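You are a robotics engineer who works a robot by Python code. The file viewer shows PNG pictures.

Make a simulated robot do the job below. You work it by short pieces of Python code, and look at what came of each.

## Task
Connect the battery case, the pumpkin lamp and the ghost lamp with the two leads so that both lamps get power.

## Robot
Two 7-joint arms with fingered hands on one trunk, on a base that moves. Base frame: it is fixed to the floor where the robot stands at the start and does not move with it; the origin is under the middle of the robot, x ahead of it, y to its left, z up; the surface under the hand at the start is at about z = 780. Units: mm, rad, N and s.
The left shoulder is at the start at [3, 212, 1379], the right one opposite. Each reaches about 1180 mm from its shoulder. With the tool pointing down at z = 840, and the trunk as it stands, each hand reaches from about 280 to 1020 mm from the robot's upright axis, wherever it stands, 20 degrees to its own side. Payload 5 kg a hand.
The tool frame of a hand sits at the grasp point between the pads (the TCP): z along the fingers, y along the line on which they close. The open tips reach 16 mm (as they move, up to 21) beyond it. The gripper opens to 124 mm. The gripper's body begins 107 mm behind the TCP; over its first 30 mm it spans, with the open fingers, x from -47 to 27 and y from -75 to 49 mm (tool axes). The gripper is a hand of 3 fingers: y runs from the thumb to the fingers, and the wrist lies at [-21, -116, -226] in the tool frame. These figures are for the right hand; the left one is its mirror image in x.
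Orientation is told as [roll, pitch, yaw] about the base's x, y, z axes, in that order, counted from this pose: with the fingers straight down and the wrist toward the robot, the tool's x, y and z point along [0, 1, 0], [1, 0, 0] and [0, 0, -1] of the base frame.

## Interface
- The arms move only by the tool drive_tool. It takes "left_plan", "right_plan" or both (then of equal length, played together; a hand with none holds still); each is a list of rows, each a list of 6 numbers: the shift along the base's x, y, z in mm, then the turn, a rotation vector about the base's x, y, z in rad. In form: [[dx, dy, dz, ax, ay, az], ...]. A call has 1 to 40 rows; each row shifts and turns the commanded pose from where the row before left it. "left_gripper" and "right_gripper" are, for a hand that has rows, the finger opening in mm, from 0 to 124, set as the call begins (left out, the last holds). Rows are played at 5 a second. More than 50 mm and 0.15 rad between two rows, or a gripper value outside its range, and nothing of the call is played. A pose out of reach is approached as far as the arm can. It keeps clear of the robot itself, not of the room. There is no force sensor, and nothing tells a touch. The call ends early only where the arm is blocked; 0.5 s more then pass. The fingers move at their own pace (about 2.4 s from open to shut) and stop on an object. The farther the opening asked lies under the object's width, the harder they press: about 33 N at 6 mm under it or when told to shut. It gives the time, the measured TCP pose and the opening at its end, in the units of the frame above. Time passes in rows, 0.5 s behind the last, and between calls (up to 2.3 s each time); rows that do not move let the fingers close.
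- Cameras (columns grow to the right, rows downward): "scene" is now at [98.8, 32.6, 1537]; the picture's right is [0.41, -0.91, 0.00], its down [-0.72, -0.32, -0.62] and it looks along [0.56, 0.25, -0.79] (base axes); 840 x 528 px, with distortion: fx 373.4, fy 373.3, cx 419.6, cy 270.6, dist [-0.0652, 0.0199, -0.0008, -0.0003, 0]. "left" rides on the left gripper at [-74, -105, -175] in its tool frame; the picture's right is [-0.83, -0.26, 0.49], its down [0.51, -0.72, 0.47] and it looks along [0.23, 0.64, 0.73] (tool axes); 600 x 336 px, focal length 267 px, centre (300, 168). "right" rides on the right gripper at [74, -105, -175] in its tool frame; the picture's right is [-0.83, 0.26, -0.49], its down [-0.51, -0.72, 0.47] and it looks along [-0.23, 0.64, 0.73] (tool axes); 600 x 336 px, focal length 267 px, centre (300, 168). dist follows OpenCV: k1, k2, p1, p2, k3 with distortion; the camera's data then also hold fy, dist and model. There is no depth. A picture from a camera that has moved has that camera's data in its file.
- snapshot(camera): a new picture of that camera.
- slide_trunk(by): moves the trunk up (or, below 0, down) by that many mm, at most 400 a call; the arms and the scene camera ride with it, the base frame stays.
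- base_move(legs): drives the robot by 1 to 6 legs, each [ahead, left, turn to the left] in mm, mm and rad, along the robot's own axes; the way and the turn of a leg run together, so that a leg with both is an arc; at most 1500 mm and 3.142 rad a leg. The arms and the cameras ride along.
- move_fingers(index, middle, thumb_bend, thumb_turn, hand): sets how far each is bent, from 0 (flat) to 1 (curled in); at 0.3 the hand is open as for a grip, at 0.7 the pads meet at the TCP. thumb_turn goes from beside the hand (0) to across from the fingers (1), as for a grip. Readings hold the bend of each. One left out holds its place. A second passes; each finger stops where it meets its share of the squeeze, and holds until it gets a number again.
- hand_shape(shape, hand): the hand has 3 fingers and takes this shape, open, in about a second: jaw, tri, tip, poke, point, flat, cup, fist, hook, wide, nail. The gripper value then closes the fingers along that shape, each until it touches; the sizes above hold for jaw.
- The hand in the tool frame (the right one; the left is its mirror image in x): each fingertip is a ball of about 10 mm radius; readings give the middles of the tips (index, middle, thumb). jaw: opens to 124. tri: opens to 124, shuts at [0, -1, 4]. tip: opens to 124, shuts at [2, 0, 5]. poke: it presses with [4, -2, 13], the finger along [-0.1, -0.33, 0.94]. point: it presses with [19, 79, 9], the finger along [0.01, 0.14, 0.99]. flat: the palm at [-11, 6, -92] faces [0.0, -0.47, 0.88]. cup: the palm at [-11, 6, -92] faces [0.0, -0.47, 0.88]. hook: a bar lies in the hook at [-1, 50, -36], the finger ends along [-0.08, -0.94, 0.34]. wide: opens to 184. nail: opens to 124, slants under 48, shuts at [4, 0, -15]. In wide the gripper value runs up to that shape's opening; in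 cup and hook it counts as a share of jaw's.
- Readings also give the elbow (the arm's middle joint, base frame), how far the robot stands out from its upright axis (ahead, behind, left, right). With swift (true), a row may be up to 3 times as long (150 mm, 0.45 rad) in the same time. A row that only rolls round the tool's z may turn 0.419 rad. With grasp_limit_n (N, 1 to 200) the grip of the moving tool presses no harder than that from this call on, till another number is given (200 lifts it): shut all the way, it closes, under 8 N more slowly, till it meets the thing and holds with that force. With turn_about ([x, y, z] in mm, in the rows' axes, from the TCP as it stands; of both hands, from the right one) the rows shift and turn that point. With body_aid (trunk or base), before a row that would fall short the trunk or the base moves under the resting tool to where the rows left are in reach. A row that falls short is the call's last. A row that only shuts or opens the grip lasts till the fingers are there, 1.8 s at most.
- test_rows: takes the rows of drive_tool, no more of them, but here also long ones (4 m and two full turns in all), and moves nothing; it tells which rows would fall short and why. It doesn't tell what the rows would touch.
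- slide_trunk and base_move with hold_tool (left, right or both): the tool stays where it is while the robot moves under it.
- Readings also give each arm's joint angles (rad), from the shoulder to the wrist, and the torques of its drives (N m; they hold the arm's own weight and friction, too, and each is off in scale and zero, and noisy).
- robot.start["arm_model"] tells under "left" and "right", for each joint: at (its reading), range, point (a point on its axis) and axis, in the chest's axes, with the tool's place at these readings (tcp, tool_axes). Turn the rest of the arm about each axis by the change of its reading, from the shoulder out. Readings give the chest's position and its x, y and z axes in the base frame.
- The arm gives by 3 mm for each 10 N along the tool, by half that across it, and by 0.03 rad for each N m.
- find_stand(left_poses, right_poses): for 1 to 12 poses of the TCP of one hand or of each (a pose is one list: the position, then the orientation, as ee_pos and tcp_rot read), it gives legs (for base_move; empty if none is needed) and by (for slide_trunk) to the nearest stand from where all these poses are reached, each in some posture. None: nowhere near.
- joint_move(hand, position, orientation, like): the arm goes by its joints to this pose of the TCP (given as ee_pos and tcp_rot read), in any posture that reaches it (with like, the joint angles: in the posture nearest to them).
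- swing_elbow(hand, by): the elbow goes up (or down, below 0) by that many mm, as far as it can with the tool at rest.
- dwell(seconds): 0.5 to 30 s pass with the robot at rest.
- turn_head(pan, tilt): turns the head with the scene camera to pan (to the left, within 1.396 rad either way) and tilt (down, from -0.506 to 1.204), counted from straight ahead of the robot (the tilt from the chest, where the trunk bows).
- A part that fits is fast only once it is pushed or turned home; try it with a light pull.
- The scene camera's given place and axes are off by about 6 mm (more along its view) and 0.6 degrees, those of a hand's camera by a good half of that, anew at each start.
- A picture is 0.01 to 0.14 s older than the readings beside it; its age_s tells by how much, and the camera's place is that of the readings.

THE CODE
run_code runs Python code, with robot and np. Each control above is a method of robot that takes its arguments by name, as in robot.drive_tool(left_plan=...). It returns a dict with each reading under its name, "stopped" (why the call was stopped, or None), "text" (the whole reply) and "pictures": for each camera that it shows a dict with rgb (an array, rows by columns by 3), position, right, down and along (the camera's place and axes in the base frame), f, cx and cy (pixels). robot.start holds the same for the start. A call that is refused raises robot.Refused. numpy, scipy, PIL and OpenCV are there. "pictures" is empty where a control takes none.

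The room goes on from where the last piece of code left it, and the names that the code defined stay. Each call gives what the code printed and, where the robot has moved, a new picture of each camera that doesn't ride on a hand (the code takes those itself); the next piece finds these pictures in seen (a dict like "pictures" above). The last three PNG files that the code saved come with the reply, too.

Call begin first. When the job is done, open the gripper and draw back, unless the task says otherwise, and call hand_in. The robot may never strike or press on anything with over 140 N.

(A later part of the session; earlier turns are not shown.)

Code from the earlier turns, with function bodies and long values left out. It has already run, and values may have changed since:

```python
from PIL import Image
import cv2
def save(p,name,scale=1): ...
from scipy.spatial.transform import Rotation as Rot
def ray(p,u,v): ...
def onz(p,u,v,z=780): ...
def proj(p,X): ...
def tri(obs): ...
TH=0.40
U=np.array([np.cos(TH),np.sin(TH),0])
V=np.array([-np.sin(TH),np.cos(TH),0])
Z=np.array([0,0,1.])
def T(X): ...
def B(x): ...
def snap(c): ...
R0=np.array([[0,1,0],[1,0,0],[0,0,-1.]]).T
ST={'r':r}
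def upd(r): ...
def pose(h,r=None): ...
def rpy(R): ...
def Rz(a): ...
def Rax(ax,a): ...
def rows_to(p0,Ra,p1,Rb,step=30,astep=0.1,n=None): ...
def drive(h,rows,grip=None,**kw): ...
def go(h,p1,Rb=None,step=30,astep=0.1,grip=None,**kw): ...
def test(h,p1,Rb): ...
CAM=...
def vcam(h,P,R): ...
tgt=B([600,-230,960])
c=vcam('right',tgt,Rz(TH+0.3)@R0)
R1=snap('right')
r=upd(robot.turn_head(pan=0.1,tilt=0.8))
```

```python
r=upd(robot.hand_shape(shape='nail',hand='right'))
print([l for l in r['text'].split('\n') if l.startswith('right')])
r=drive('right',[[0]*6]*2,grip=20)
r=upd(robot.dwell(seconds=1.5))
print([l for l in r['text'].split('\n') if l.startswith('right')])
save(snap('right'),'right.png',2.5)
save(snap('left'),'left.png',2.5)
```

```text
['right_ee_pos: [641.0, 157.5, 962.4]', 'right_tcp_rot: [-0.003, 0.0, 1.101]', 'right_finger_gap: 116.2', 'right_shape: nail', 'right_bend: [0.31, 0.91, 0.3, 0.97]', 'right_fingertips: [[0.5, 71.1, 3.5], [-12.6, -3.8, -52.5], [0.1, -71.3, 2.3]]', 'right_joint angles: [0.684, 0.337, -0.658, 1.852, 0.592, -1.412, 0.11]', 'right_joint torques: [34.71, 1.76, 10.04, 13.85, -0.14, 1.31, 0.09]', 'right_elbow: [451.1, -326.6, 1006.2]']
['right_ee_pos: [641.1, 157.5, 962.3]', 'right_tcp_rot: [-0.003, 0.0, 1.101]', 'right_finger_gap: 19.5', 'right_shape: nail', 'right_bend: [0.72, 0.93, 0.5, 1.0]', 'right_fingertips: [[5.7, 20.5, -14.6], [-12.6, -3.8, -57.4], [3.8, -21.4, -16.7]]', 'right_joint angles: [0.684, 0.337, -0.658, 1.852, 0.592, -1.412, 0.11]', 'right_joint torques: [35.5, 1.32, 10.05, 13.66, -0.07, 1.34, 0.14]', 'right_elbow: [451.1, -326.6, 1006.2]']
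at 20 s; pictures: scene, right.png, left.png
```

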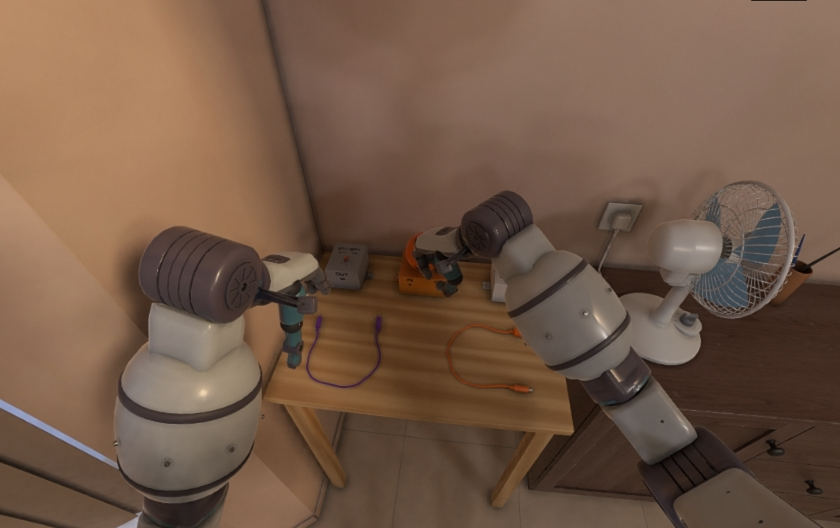

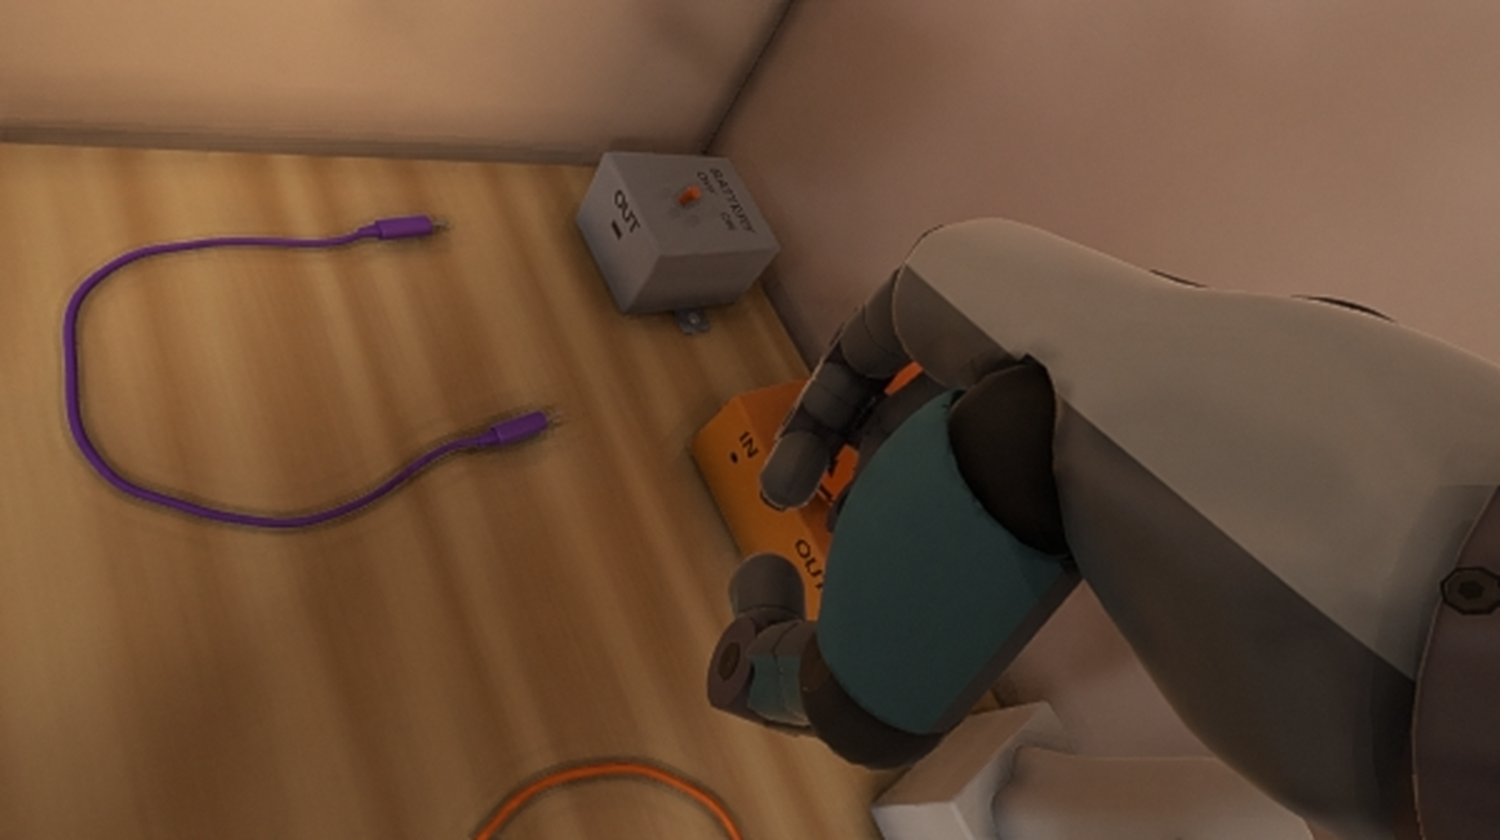

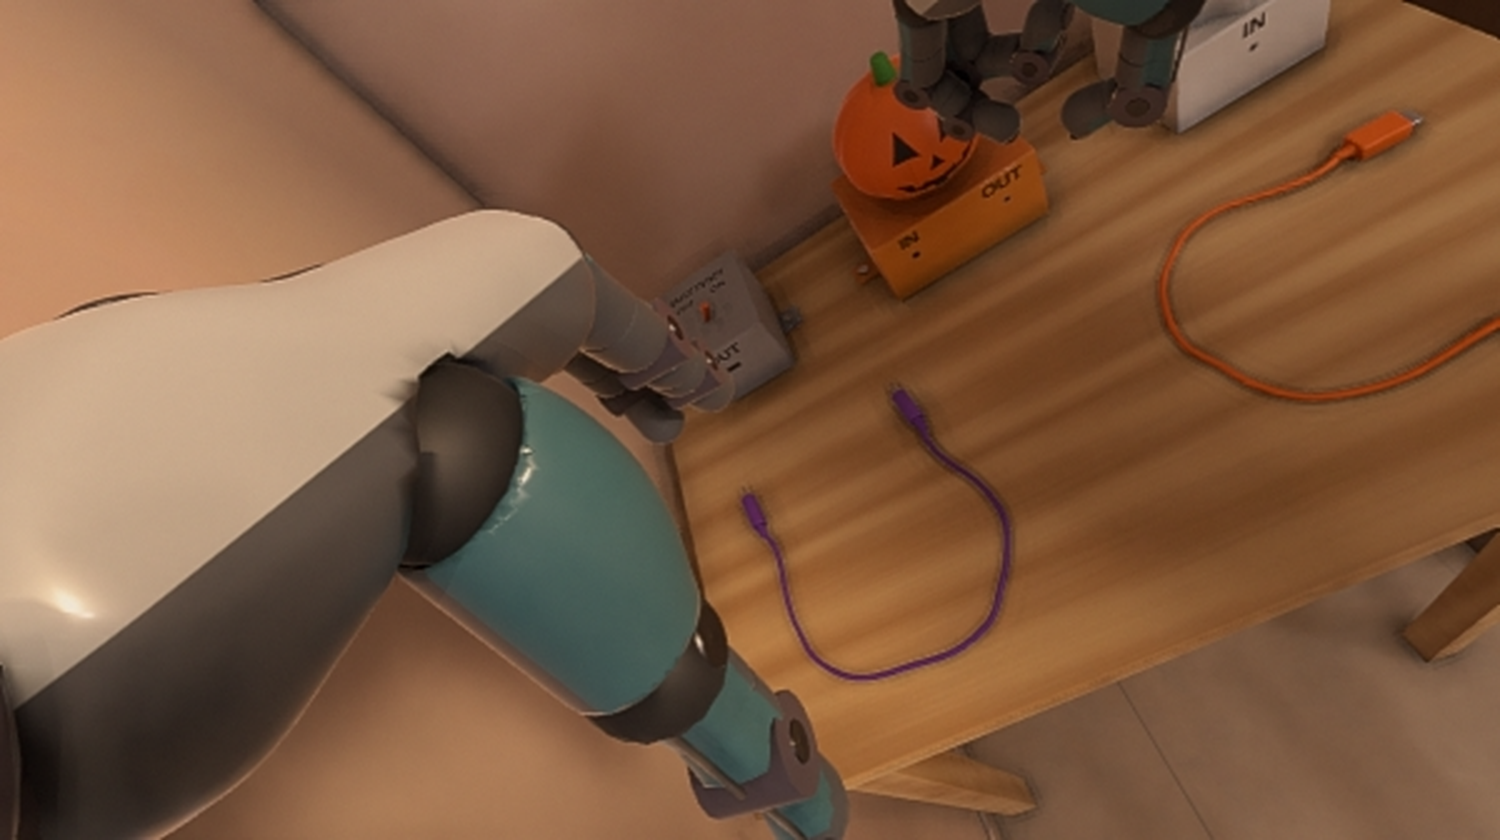

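```python
def crop(p,c,half,scale=8,name=None,gain=1.0,marks=None):
    a=np.asarray(p['rgb']).astype(np.float32)
    hw,hh=(half,half) if np.isscalar(half) else half
    x0=int(round(c[0]))-hw;y0=int(round(c[1]))-hh
    M=np.array([[scale,0,-(x0-0.5)*scale-0.5],[0,scale,-(y0-0.5)*scale-0.5]],float)
    o=cv2.warpAffine(a,M,(2*hw*scale,2*hh*scale),flags=cv2.INTER_CUBIC)
    o=np.clip(o*gain,0,255).astype(np.uint8).copy()
    for x in range((x0//10+1)*10,x0+2*hw,10):
        X=int((x-x0+0.5)*scale);cv2.line(o,(X,0),(X,8),(255,255,0),1);cv2.putText(o,str(x),(X-12,20),cv2.FONT_HERSHEY_SIMPLEX,0.4,(255,255,0),1)
    for y in range((y0//10+1)*10,y0+2*hh,10):
        Y=int((y-y0+0.5)*scale);cv2.line(o,(0,Y),(8,Y),(255,255,0),1);cv2.putText(o,str(y),(10,Y+4),cv2.FONT_HERSHEY_SIMPLEX,0.4,(255,255,0),1)
    if marks is not None:
        for m in np.atleast_2d(marks):
            cv2.circle(o,(int((m[0]-x0+0.5)*scale),int((m[1]-y0+0.5)*scale)),2,(0,255,0),-1)
    if name: Image.fromarray(o).save(name)
    return o
def multi(cam,n=6):
    ps=[snap(cam) for _ in range(n)]
    p=dict(ps[-1]); p['rgb']=np.mean([np.asarray(q['rgb'],np.float32) for q in ps],0)
    for k in ['position','right','down','along']: p[k]=np.mean([q[k] for q in ps],0)
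    return p
PICS={}
tgt=B([700,70,860]); Rg=Rz(TH+1.2)@R0
print(test('right',tgt,Rg))
r=go('right',tgt,Rg)
a=snap('right');b=snap('right'); print(np.abs(a['rgb'].astype(float)-b['rgb']).mean(), a['position'],b['position'])
PICS['r2']=p=multi('right'); save(p,'right.png',2.5)
```

```text
every row is in reach
right fingertips at the last pose, as now bent (base frame): [[612.0, 357.0, 875.0], [631.0, 334.0, 917.0], [615.0, 316.0, 877.0]]
right T [699.91  71.81 859.1 ] err [-0.09  1.81 -0.9 ] aerr 0.007 elbowT [ 353.02 -342.94 1036.2 ] gap 19.5
7.848030753968254 [ 544.9  230.9 1034.4] [ 544.9  230.9 1034.4]
at 22 s; pictures: scene, right.png
```

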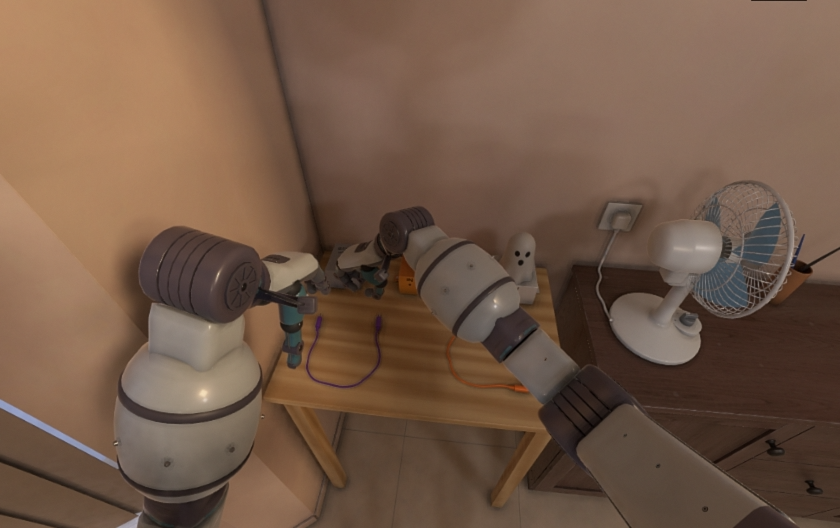

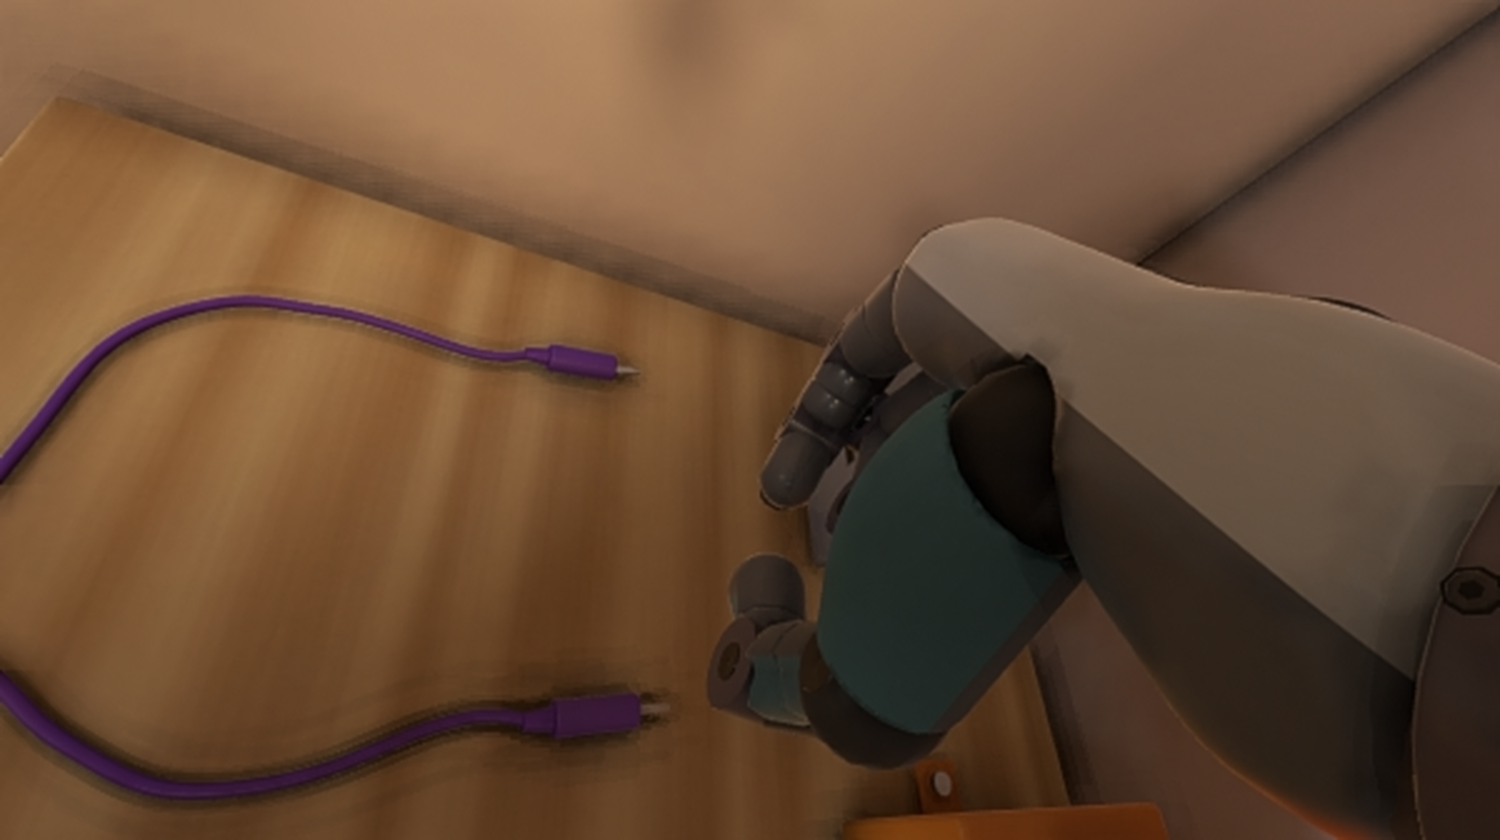

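```python
p=PICS['r2']
Image.fromarray(np.vstack([crop(p,(232,145),(40,18),12,gain=1.4),crop(p,(240,286),(40,18),12,gain=1.6)])).save('a.png')
print(a['rgb'].mean((0,1)),b['rgb'].mean((0,1)))
for yaw,pos in [(0.3,[740,20,900]),(0.0,[720,30,880]),(-0.3,[720,30,880])]:
    c=vcam('right',B(pos),Rz(TH+yaw)@R0); print(yaw,T(c['position']),proj(c,B([780,142,805])),proj(c,B([815,142,840])))
```

```text
[101.53  73.85  51.77] [111.64  81.53  57.52]
0.3 [ 618.84   58.65 1075.67] [200.99 152.07] [230.78 120.72]
0.0 [ 615.67  102.73 1055.67] [192.03 147.99] [216.18 107.32]
-0.3 [ 641.83  130.31 1055.67] [160.08 166.48] [174.99 116.79]
at 22 s; pictures: a.png
```

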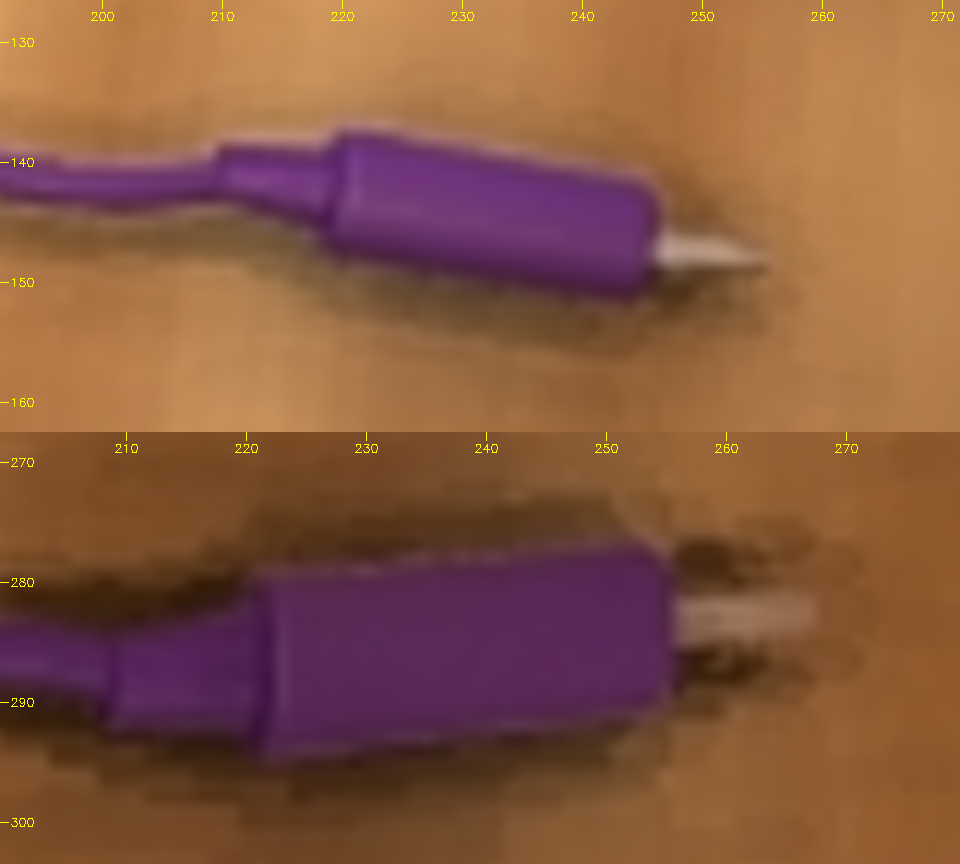

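```python
Rl=Rax(V,-0.25)@Rz(TH)@R0
print(T(Rl[:,2]))
print(test('left',B([380,110,900]),Rl))
```

```text
[ 0.25 -0.   -0.97]
left hand would fall short: row 1, 2, 3, 4 (row 1: joint 4 at its end (1 is at the shoulder); short by 42.0 mm and 0.052 rad; another posture of the arm reaches the last pose; with body_aid the robot looks for a place from which the rows are in reach)
left fingertips at the last pose, as now bent (base frame): [[375.0, 268.0, 913.0], [367.0, 291.0, 912.0], [244.0, 222.0, 879.0]]
at 22 s; pictures: scene
```

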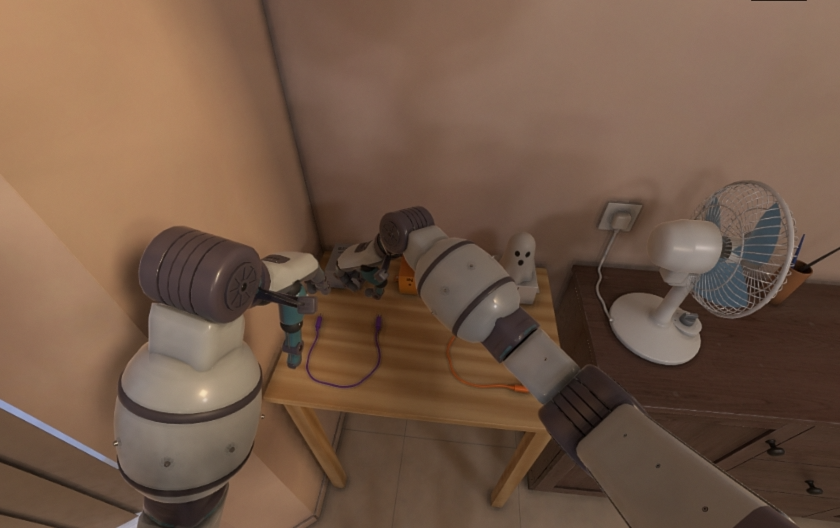

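```python
def path_rows(h,wps,step=30,astep=0.1):
    p0,Ra=pose(h); rows=[]
    for p1,Rb in wps:
        if Rb is None: Rb=Ra
        rows+=rows_to(p0,Ra,p1,Rb,step,astep); p0,Ra=np.array(p1,float),Rb
    return rows
def tpath(h,wps):
    t=robot.test_rows(**{h+'_plan':path_rows(h,wps,45,0.14)[:40]})['text']
    return t.split('\n')[0]
def gop(h,wps,step=30,astep=0.1,grip=None,check=True,**kw):
    if check:
        t=tpath(h,wps)
        if 'every row is in reach' not in t: print('NOT MOVED:',t); return None
    r=drive(h,path_rows(h,wps,step,astep),grip,**kw)
    p,R=pose(h); p1=wps[-1][0]; Rb=[w[1] for w in wps if w[1] is not None]; Rb=Rb[-1] if Rb else R
    print(h,'T',T(p),'err',T(p-np.array(p1)),'aerr %.3f'%np.linalg.norm(Rot.from_matrix(R@Rb.T).as_rotvec()),'elbowT',T(r[h+'_elbow']),'gap',r[h+'_finger_gap'],'q',r[h+'_joint angles'])
    for l in r['text'].split('\n'):
        if 'reach' in l or 'block' in l or 'short' in l: print('  !',l)
    return r
r=upd(robot.hand_shape(shape='nail',hand='left'))
r=gop('left',[(B([480,100,930]),Rz(TH)@R0),(B([380,110,880]),Rz(TH)@R0)],grip=20)
```

```text
left T [379.23 109.9  880.8 ] err [-0.77 -0.1   0.8 ] aerr 0.005 elbowT [-140.73  202.05  941.9 ] gap 22.1 q [-0.297, 0.257, 0.021, 2.468, 0.145, -1.396, 0.19]
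at 26 s; pictures: scene
```

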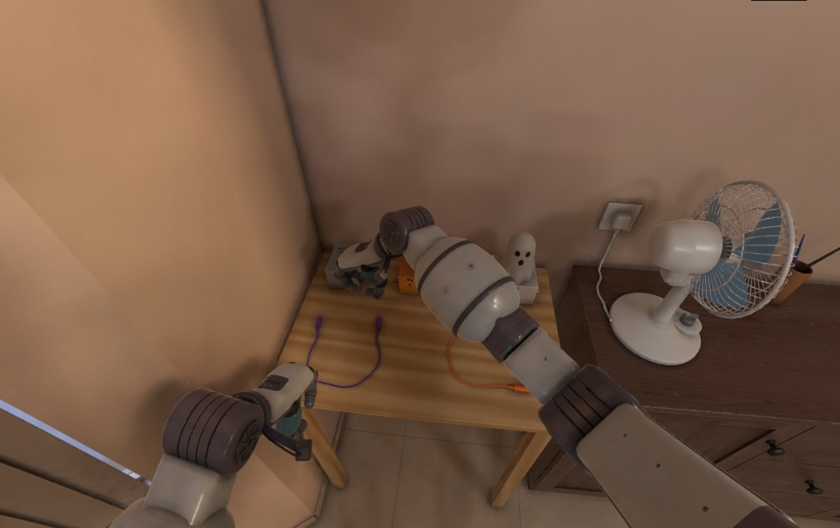

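```python
r=gop('right',[(B([700,50,900]),Rz(TH+0.5)@R0),(B([735,45,880]),Rz(TH)@R0)])
PICS['r3']=p=multi('right'); save(p,'right.png',2.5)
crop(p,proj(p,B([800,142,825])),(60,50),9,'a.png',1.5)
```

```text
right T [734.22  44.06 880.8 ] err [-0.78 -0.94  0.8 ] aerr 0.004 elbowT [ 329.7  -301.28 1020.3 ] gap 19.5 q [0.787, -0.023, -0.843, 1.379, 0.003, -1.414, 0.846]
at 29 s; pictures: scene, right.png, a.png
```

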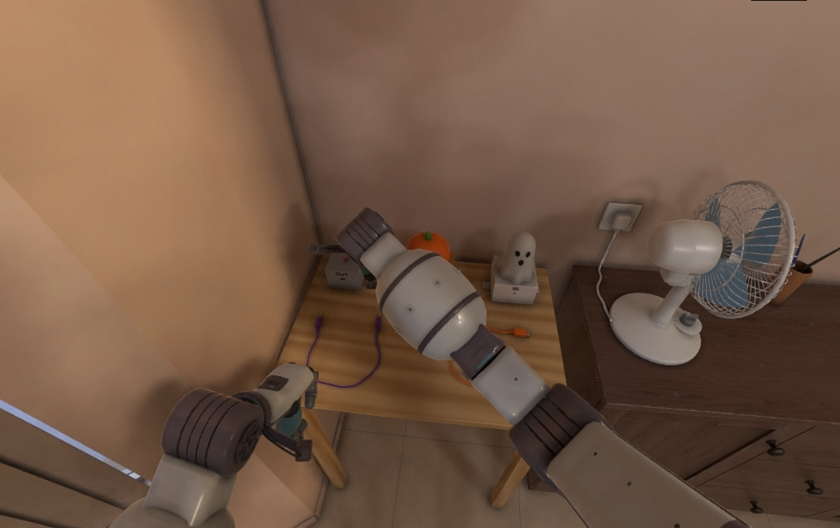

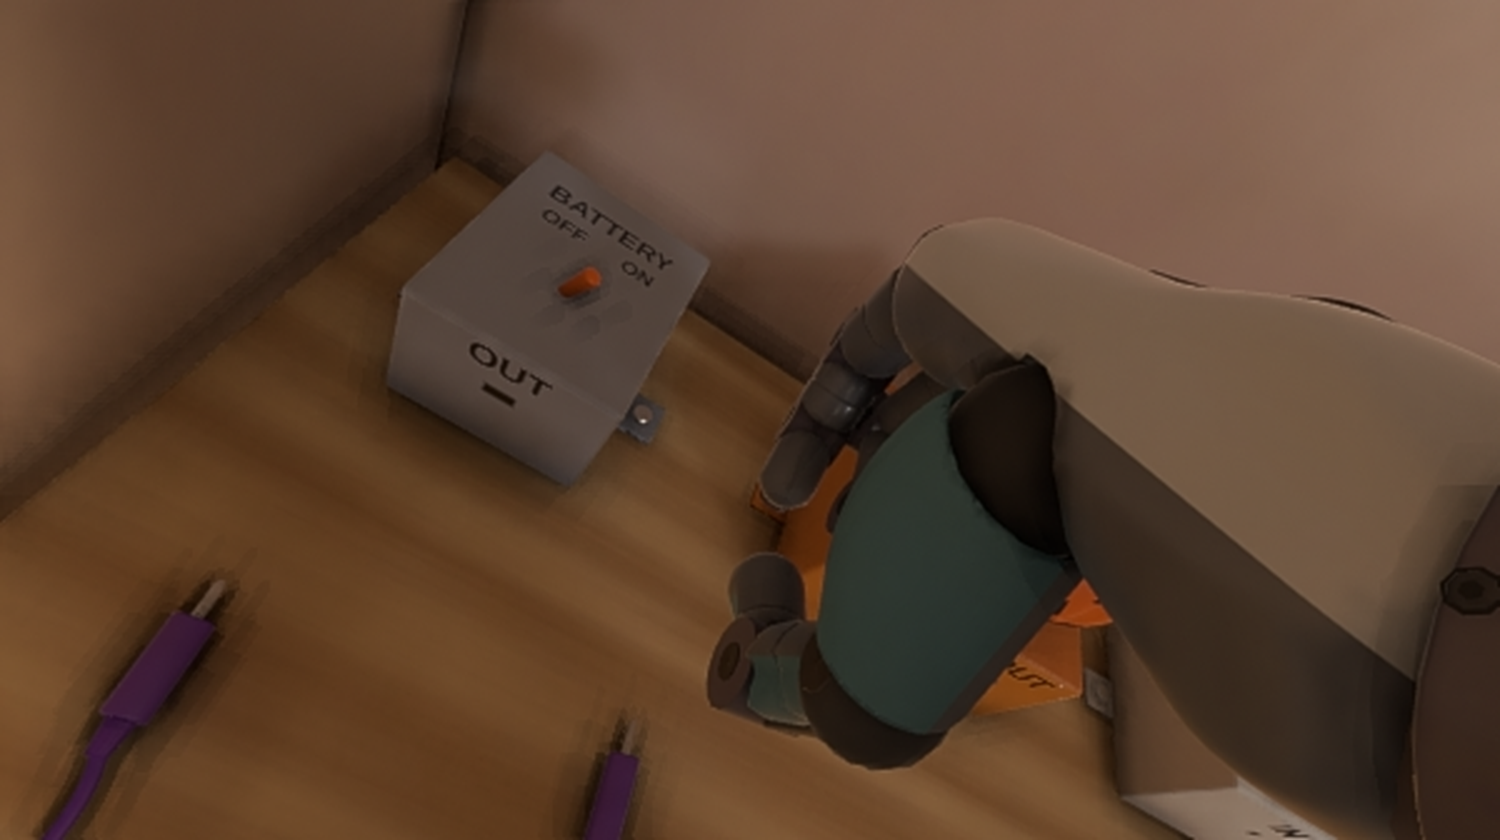

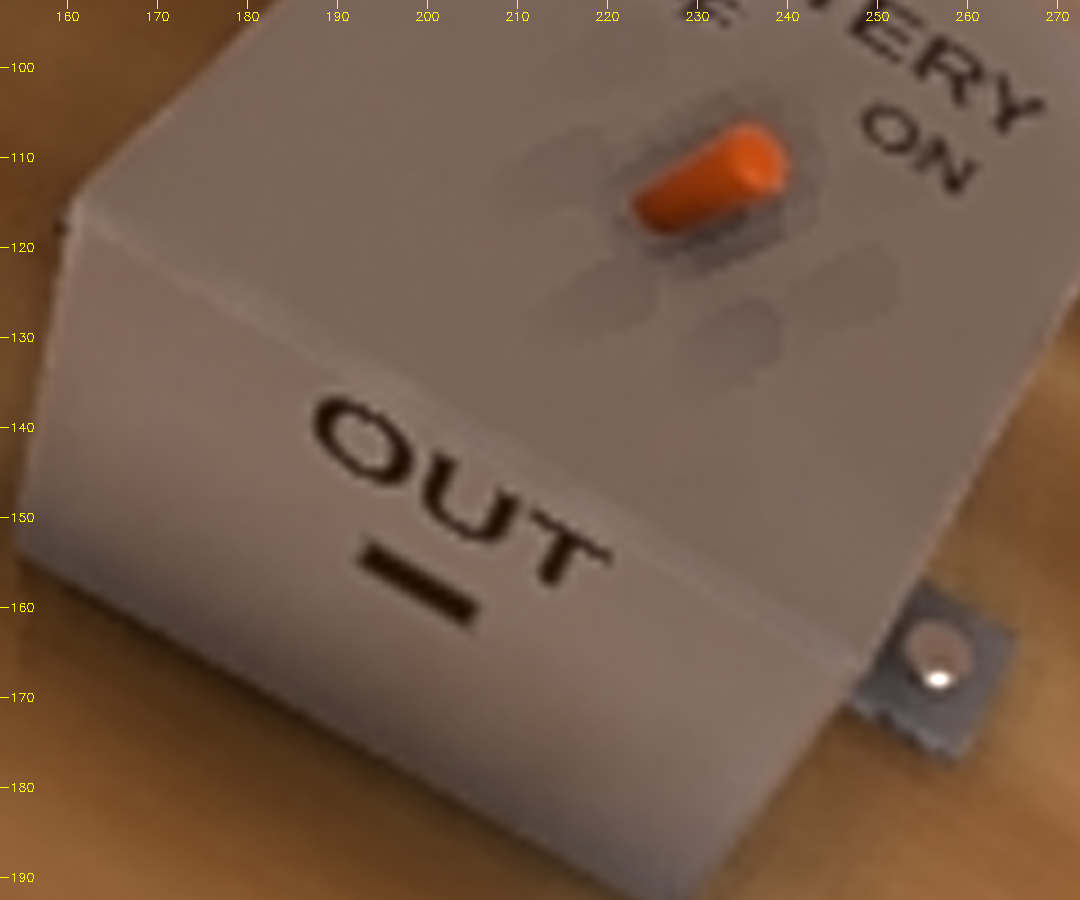

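```python
Rp=Rax(V,-0.35)@Rz(TH)@R0
r=gop('right',[(B([680,-20,900]),Rz(TH)@R0),(B([690,-160,850]),Rp)])
PICS['r4']=p=multi('right'); save(p,'a.png',2.5)
r=gop('right',[(B([690,-370,850]),Rp)])
PICS['r5']=p=multi('right'); save(p,'b.png',2.5)
r=gop('right',[(B([640,-380,830]),Rz(TH+0.3)@R0)])
PICS['r6']=p=multi('right'); save(p,'c.png',2.5)
```

```text
right T [ 690.89 -160.62  848.3 ] err [ 0.89 -0.62 -1.7 ] aerr 0.005 elbowT [ 202.75 -503.72  967.9 ] gap 19.5 q [0.492, 0.401, -0.808, 1.808, -0.23, -1.119, 0.965]
right T [ 690.22 -368.15  850.4 ] err [0.22 1.85 0.4 ] aerr 0.007 elbowT [ 146.22 -653.09 1042.7 ] gap 19.5 q [0.405, 0.759, -0.675, 1.864, -0.005, -0.887, 0.976]
right T [ 640.45 -383.15  831.4 ] err [ 0.45 -3.15  1.4 ] aerr 0.006 elbowT [ 183.56 -701.89 1115.5 ] gap 19.5 q [0.606, 0.916, -0.866, 1.826, 0.641, -0.899, 0.532]
at 35 s; pictures: scene, a.png, b.png, c.png
```

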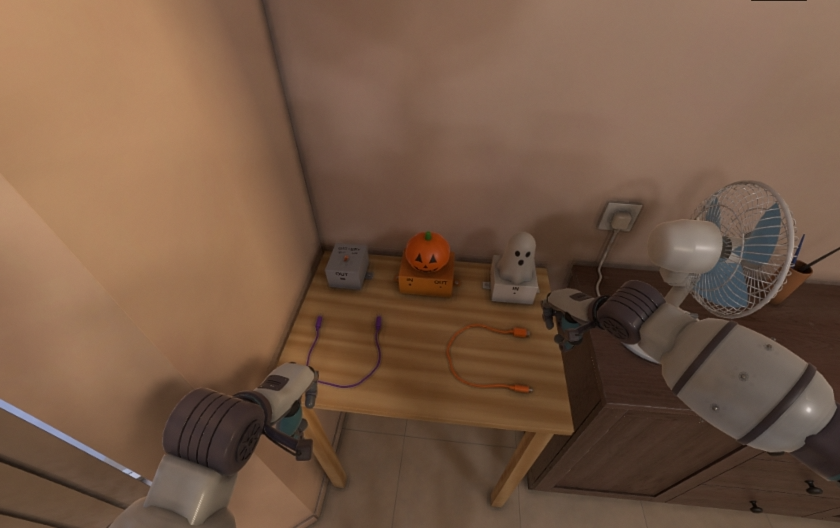

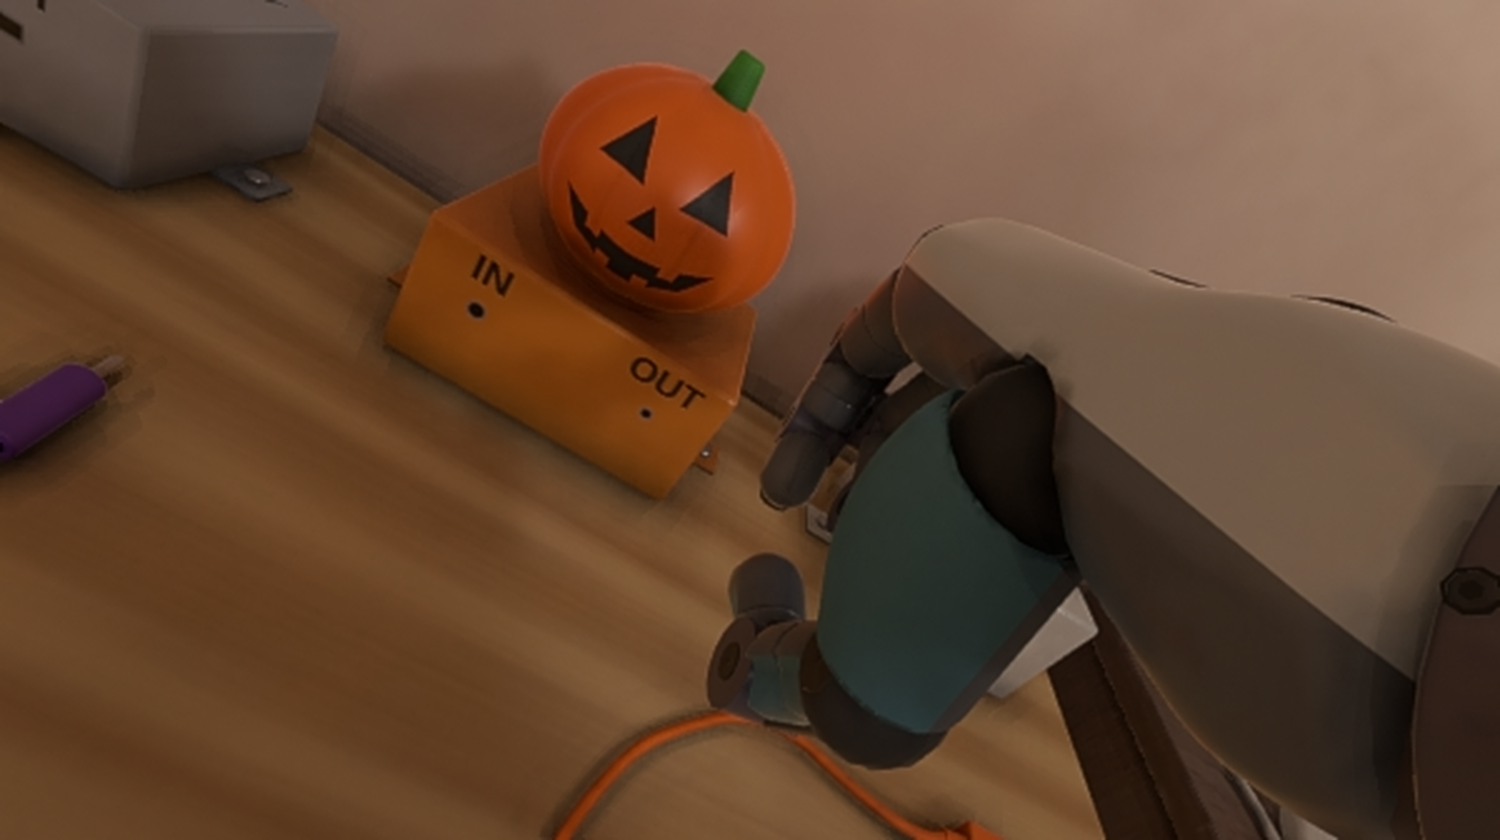

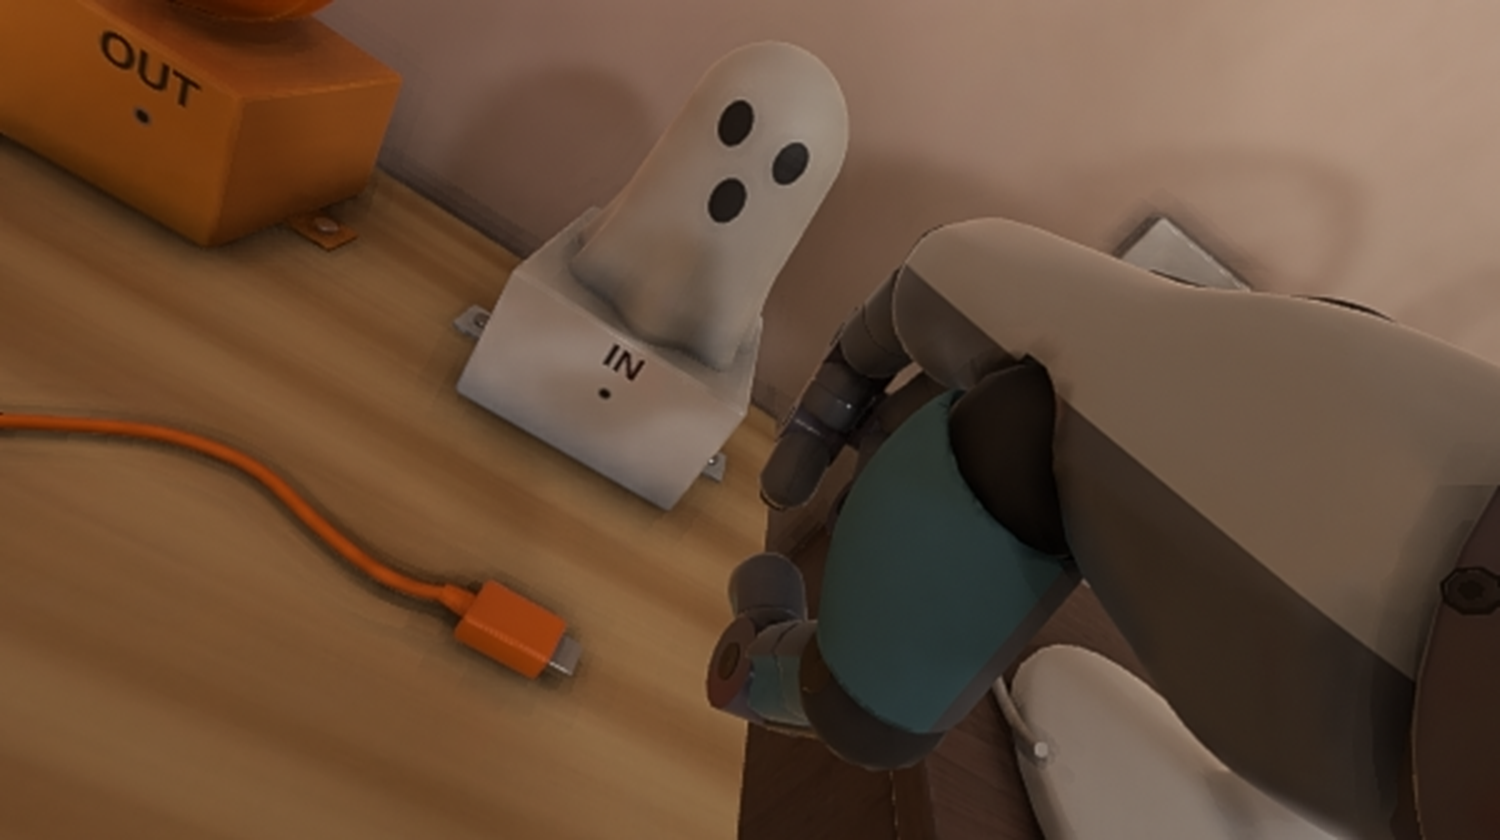

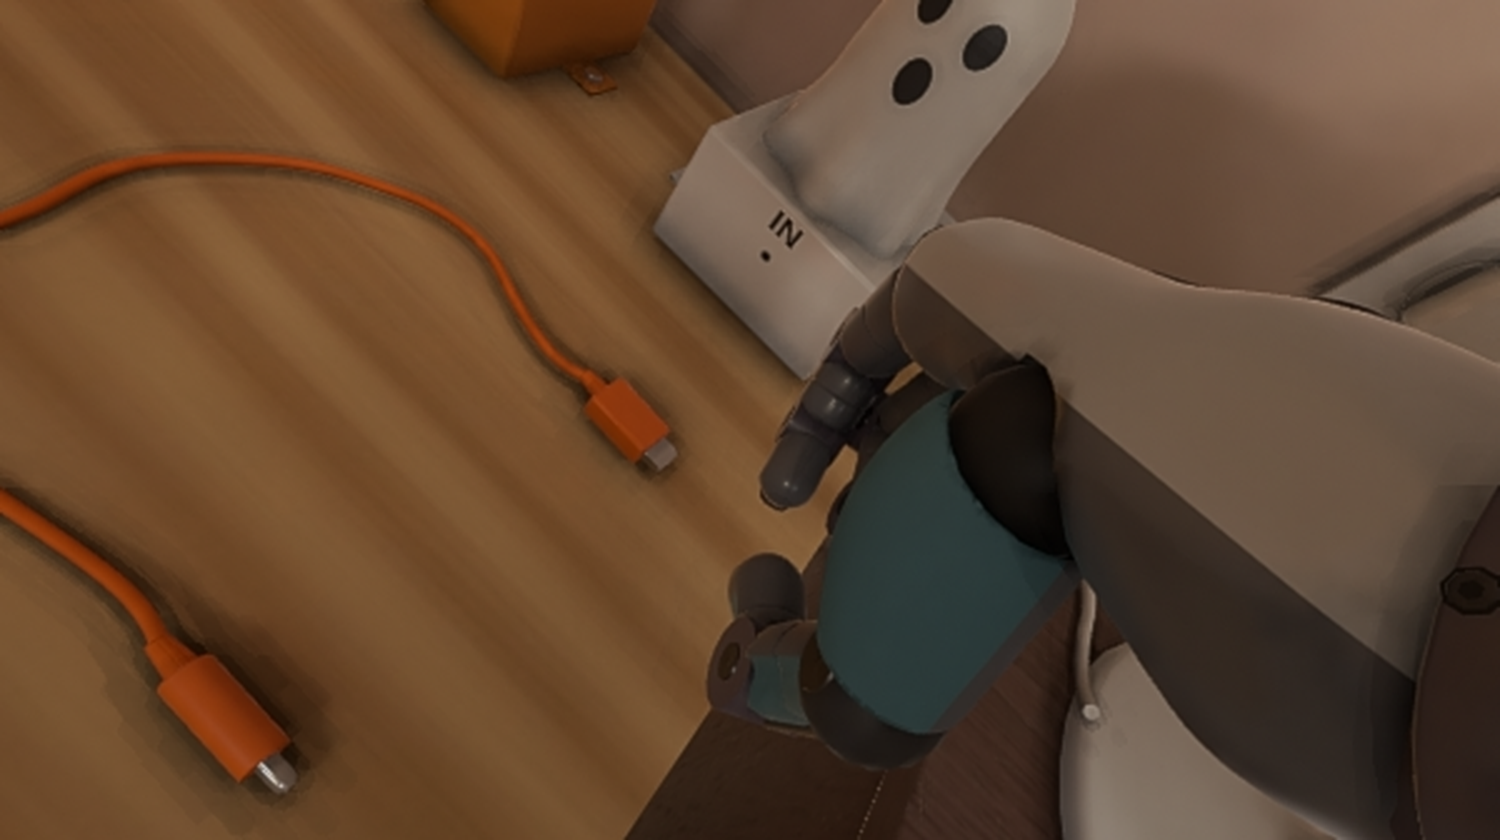

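```python
def shot(name,h,n=4):
    p=multi(h,n); p['cam']=h
    if h!='scene':
        p['P'],p['R']=pose(h); p['rd']={k:v for k,v in ST['r'].items() if k not in('pictures','text')}
    PICS[name]=p; return p
for k in PICS: PICS[k]['cam']='right'
shot('s1','scene')
def Rh(yaw=0,pitch=0,roll=0):
    # yaw about z; pitch: fingers toward +u; roll: fingers toward +v
    return Rax(U,roll)@Rax(V,-pitch)@Rz(TH+yaw)@R0
views=[('r7',[640,-330,880],Rh(0.0,0.5)),('r8',[660,-250,860],Rh(-0.4,0.4)),('r9',[680,-150,900],Rh(0.5,0.3)),('r10',[690,-90,850],Rh(-0.5,0.5)),('r11',[700,30,850],Rh(0.0,0.6)),('r12',[690,60,880],Rh(0.6,0.5))]
ims=[]
for n,P,R in views:
    r=gop('right',[(B(P),R)])
    if r is None: continue
    p=shot(n,'right'); ims.append(p['rgb'])
    print('   cam in tool',p['R'].T@(p['position']-p['P']),p['R'].T@p['along'])
while len(ims)%2: ims.append(ims[-1]*0)
Image.fromarray(np.vstack([np.hstack(ims[i:i+2]) for i in range(0,len(ims),2)]).astype(np.uint8)).save('a.png')
```

```text
right T [ 638.87 -327.32  878.5 ] err [-1.13  2.68 -1.5 ] aerr 0.004 elbowT [  97.78 -640.54 1016.4 ] gap 19.5 q [0.257, 0.726, -0.635, 2.028, -0.284, -0.904, 1.093]
   cam in tool [  71.16 -104.04 -174.55] [-0.23  0.64  0.73]
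right T [ 660.81 -251.81  861.6 ] err [ 0.81 -1.81  1.6 ] aerr 0.008 elbowT [ 129.82 -504.15  939.8 ] gap 19.5 q [0.311, 0.394, -0.621, 1.923, -0.405, -1.248, 1.21]
   cam in tool [  75.09 -104.7  -174.92] [-0.23  0.64  0.73]
right T [ 678.91 -149.92  898.5 ] err [-1.09  0.08 -1.5 ] aerr 0.009 elbowT [ 252.37 -567.91 1032.8 ] gap 19.5 q [0.66, 0.557, -0.911, 1.887, 0.211, -1.009, 0.527]
   cam in tool [  72.4  -103.44 -176.6 ] [-0.23  0.64  0.73]
right T [690.76 -88.26 849.8 ] err [ 0.76  1.74 -0.2 ] aerr 0.007 elbowT [ 177.47 -367.31  927.6 ] gap 19.5 q [0.415, 0.113, -0.789, 1.672, -0.716, -1.309, 1.435]
   cam in tool [  73.01 -104.43 -176.28] [-0.23  0.64  0.73]
right T [698.99  28.01 850.6 ] err [-1.01 -1.99  0.6 ] aerr 0.009 elbowT [ 227.27 -357.63  946.  ] gap 19.5 q [0.534, 0.099, -0.997, 1.55, -0.728, -1.094, 1.243]
   cam in tool [  73.06 -105.7  -174.38] [-0.23  0.64  0.73]
right T [690.    61.45 877.4 ] err [-0.    1.45 -2.6 ] aerr 0.010 elbowT [ 314.92 -421.51 1012.2 ] gap 19.5 q [0.773, 0.241, -1.173, 1.641, -0.152, -0.948, 0.695]
   cam in tool [  72.35 -104.99 -176.48] [-0.23  0.64  0.73]
at 48 s; pictures: scene, a.png
```

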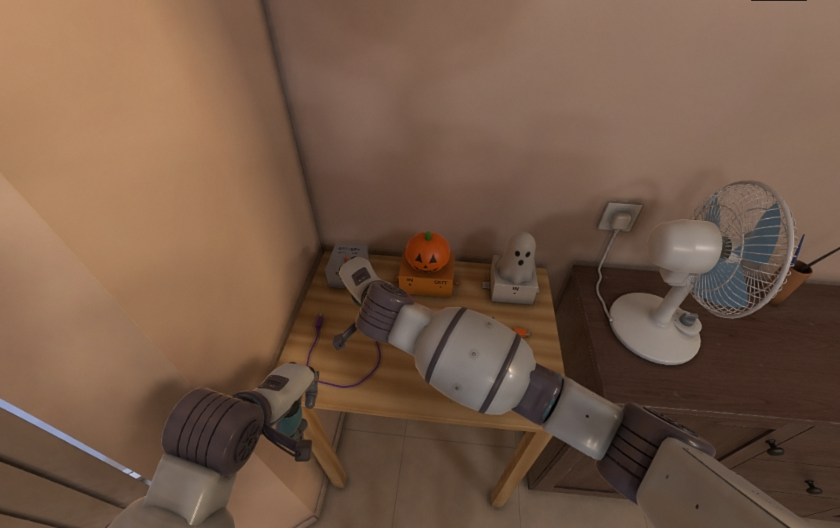

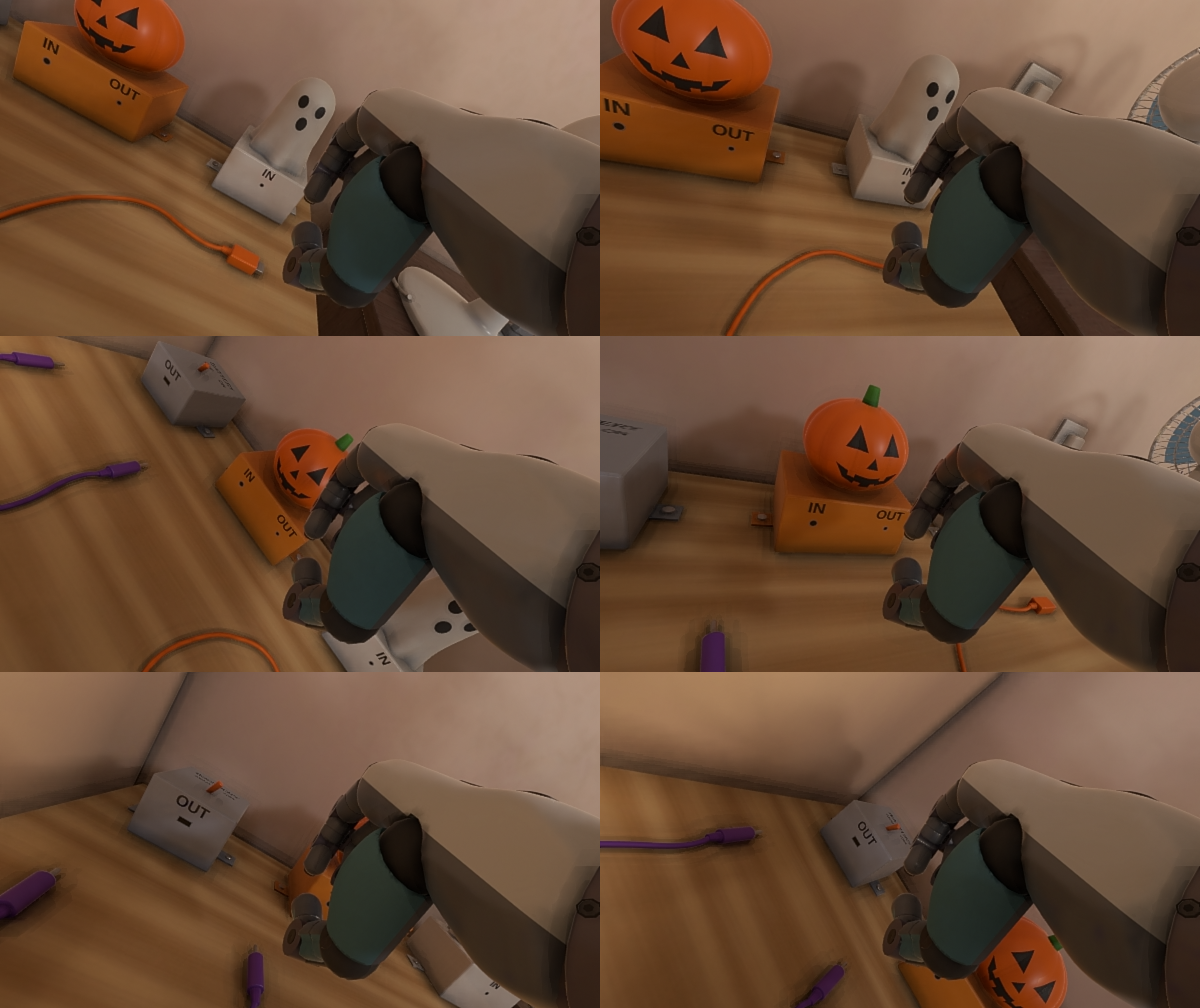

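```python
from scipy import ndimage as ndi
def blob(p,uv,rad=8,up=4,minc=0.18,maxd=None):
    a=np.asarray(p['rgb'],np.float32)[:,:,0]
    H,W=a.shape;x,y=int(round(uv[0])),int(round(uv[1]))
    if not(2<=x<W-2 and 2<=y<H-2): return None
    x0,y0=max(0,x-rad),max(0,y-rad);w=a[y0:y+rad+1,x0:x+rad+1]
    bg=np.percentile(w,70); 
    yy,xx=np.mgrid[:w.shape[0],:w.shape[1]]
    near=(xx+x0-uv[0])**2+(yy+y0-uv[1])**2<=(maxd or rad*0.5)**2
    lo=w[near].min()
    if (bg-lo)/bg<minc: return None
    m=w<(bg+lo)/2+0.1*(bg-lo)
    lab,n=ndi.label(m,np.ones((3,3)))
    best=None
    for i in range(1,n+1):
        mi=lab==i
        c=np.array([xx[mi].mean()+x0,yy[mi].mean()+y0]); d=np.linalg.norm(c-uv)
        if best is None or d<best[0]: best=(d,mi)
    d,mi=best
    if d>(maxd or rad*0.5): return None
    if mi[0].any() or mi[-1].any() or mi[:,0].any() or mi[:,-1].any(): return None
    md=ndi.binary_dilation(mi,np.ones((3,3)))&~(m&~mi)
    wt=np.clip((bg-w)/(bg-lo)-0.2,0,0.65)*md
    return np.array([(wt*xx).sum()/wt.sum()+x0,(wt*yy).sum()/wt.sum()+y0])
seed={
'bat':[('r3',199,157.5),('r9',166,45),('r11',184,150),('r12',256,169)],
'pin':[('r4',190,124),('r7',46,61),('r8',19,126),('r10',213,187)],
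'pout':[('r4',258,165),('r5',57,46),('r7',119,103),('r8',131,148),('r10',286,192)],
'gin':[('r5',241.5,157),('r6',306,102),('r7',262,185)],
'geL':[('r5',294,49),('r7',304,101),('r8',332,90)],
'geR':[('r5',316,65),('r6',394,19),('r7',320,112),('r8',350,96)],
'gm':[('r5',290.5,80),('r6',365,32),('r7',301,124),('r8',334,114)],
'peL':[('r4',253,60),('r8',54,26),('r10',259,105)],
'peR':[('r4',285,83),('r8',111,45),('r10',288,113)],
'pn':[('r4',258,90),('r7',102,23),('r8',81,62),('r10',274,130)],
}
MAP={}
for k,ob in seed.items():
    o=[]
    for n,u,v in ob:
        b=blob(PICS[n],np.array([u,v]),rad=22 if k[:2] in('pe',) else 12,maxd=5)
        if b is None: print('miss',k,n); continue
        o.append((PICS[n],*b))
    X,res=tri(o); MAP[k]=X; print(k,T(X),res)
```

```text
bat [778.81 145.63 821.58] [array([-0.1, -0.2]), array([-0.7,  0.3]), array([-1.1, -1.2]), array([1., 1.])]
pin [776.82 -36.15 821.31] [array([0.6, 0.9]), array([-0.8, -0.9]), array([0.9, 0.5]), array([-0.8, -0.4])]
pout [ 775.8  -116.06  821.21] [array([0.5, 0.7]), array([-0.6,  0.6]), array([-0.4, -0.8]), array([0.7, 0.1]), array([-0.7, -0.5])]
gin [ 768.7  -305.33  822.96] [array([-0.3,  1.5]), array([ 0.5, -0.8]), array([ 0. , -0.4])]
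geL [ 796.73 -293.65  936.6 ] [array([0.1, 1.1]), array([-0.2, -0.7]), array([ 0.2, -0. ])]
geR [ 794.85 -317.92  936.14] [array([-0.5,  1.5]), array([ 1.7, -1.7]), array([-0.6, -0.4]), array([0.2, 0.6])]
gm [ 790.84 -305.6   912.33] [array([-0.5,  1.5]), array([ 1.4, -1.5]), array([-0.6, -0.4]), array([0.3, 0.5])]
peL [781.21 -59.13 910.98] [array([0.4, 0.7]), array([-0.9,  0.2]), array([-0.1, -0.7])]
peR [780.57 -93.03 910.84] [array([0.4, 0.5]), array([-0.7,  0. ]), array([-0.1, -0.4])]
pn [773.72 -76.3  892.83] [array([0.6, 1.1]), array([-0.8, -1. ]), array([0.7, 0.5]), array([-0.8, -0.5])]
at 48 s; pictures: none, as the robot has not moved
```

```python
def rect(p,C,ex,ey,hw,hh,res=0.125,interp=cv2.INTER_CUBIC):
    xs=np.arange(-hw,hw+1e-6,res);ys=np.arange(-hh,hh+1e-6,res)
    X,Y=np.meshgrid(xs,ys)
    P=np.array(C)[None]+X.reshape(-1,1)*ex+Y.reshape(-1,1)*ey
    uv=proj(p,P).astype(np.float32)
    return cv2.remap(np.asarray(p['rgb'],np.float32),uv[:,0].reshape(X.shape),uv[:,1].reshape(X.shape),interp),X,Y
def u8(a,g=1): return np.clip(a*g,0,255).astype(np.uint8)
def tile(ims,nc,name):
    h=max(i.shape[0] for i in ims);w=max(i.shape[1] for i in ims)
    ims=[np.pad(i,((0,h-i.shape[0]+3),(0,w-i.shape[1]+3),(0,0))) for i in ims]
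    while len(ims)%nc: ims.append(ims[-1]*0)
    Image.fromarray(np.vstack([np.hstack(ims[i:i+nc]) for i in range(0,len(ims),nc)]).astype(np.uint8)).save(name)
ims=[]
for k,ns in dict(bat=['r3','r11','r12'],pin=['r4','r7','r8'],pout=['r5','r7','r8'],gin=['r5','r6','r7']).items():
    for n in ns:
        ims.append(u8(rect(PICS[n],MAP[k]+6*Z,-V,-Z,24,16)[0],1.6))
tile(ims,3,'a.png')
```

```text
at 48 s; pictures: a.png
```

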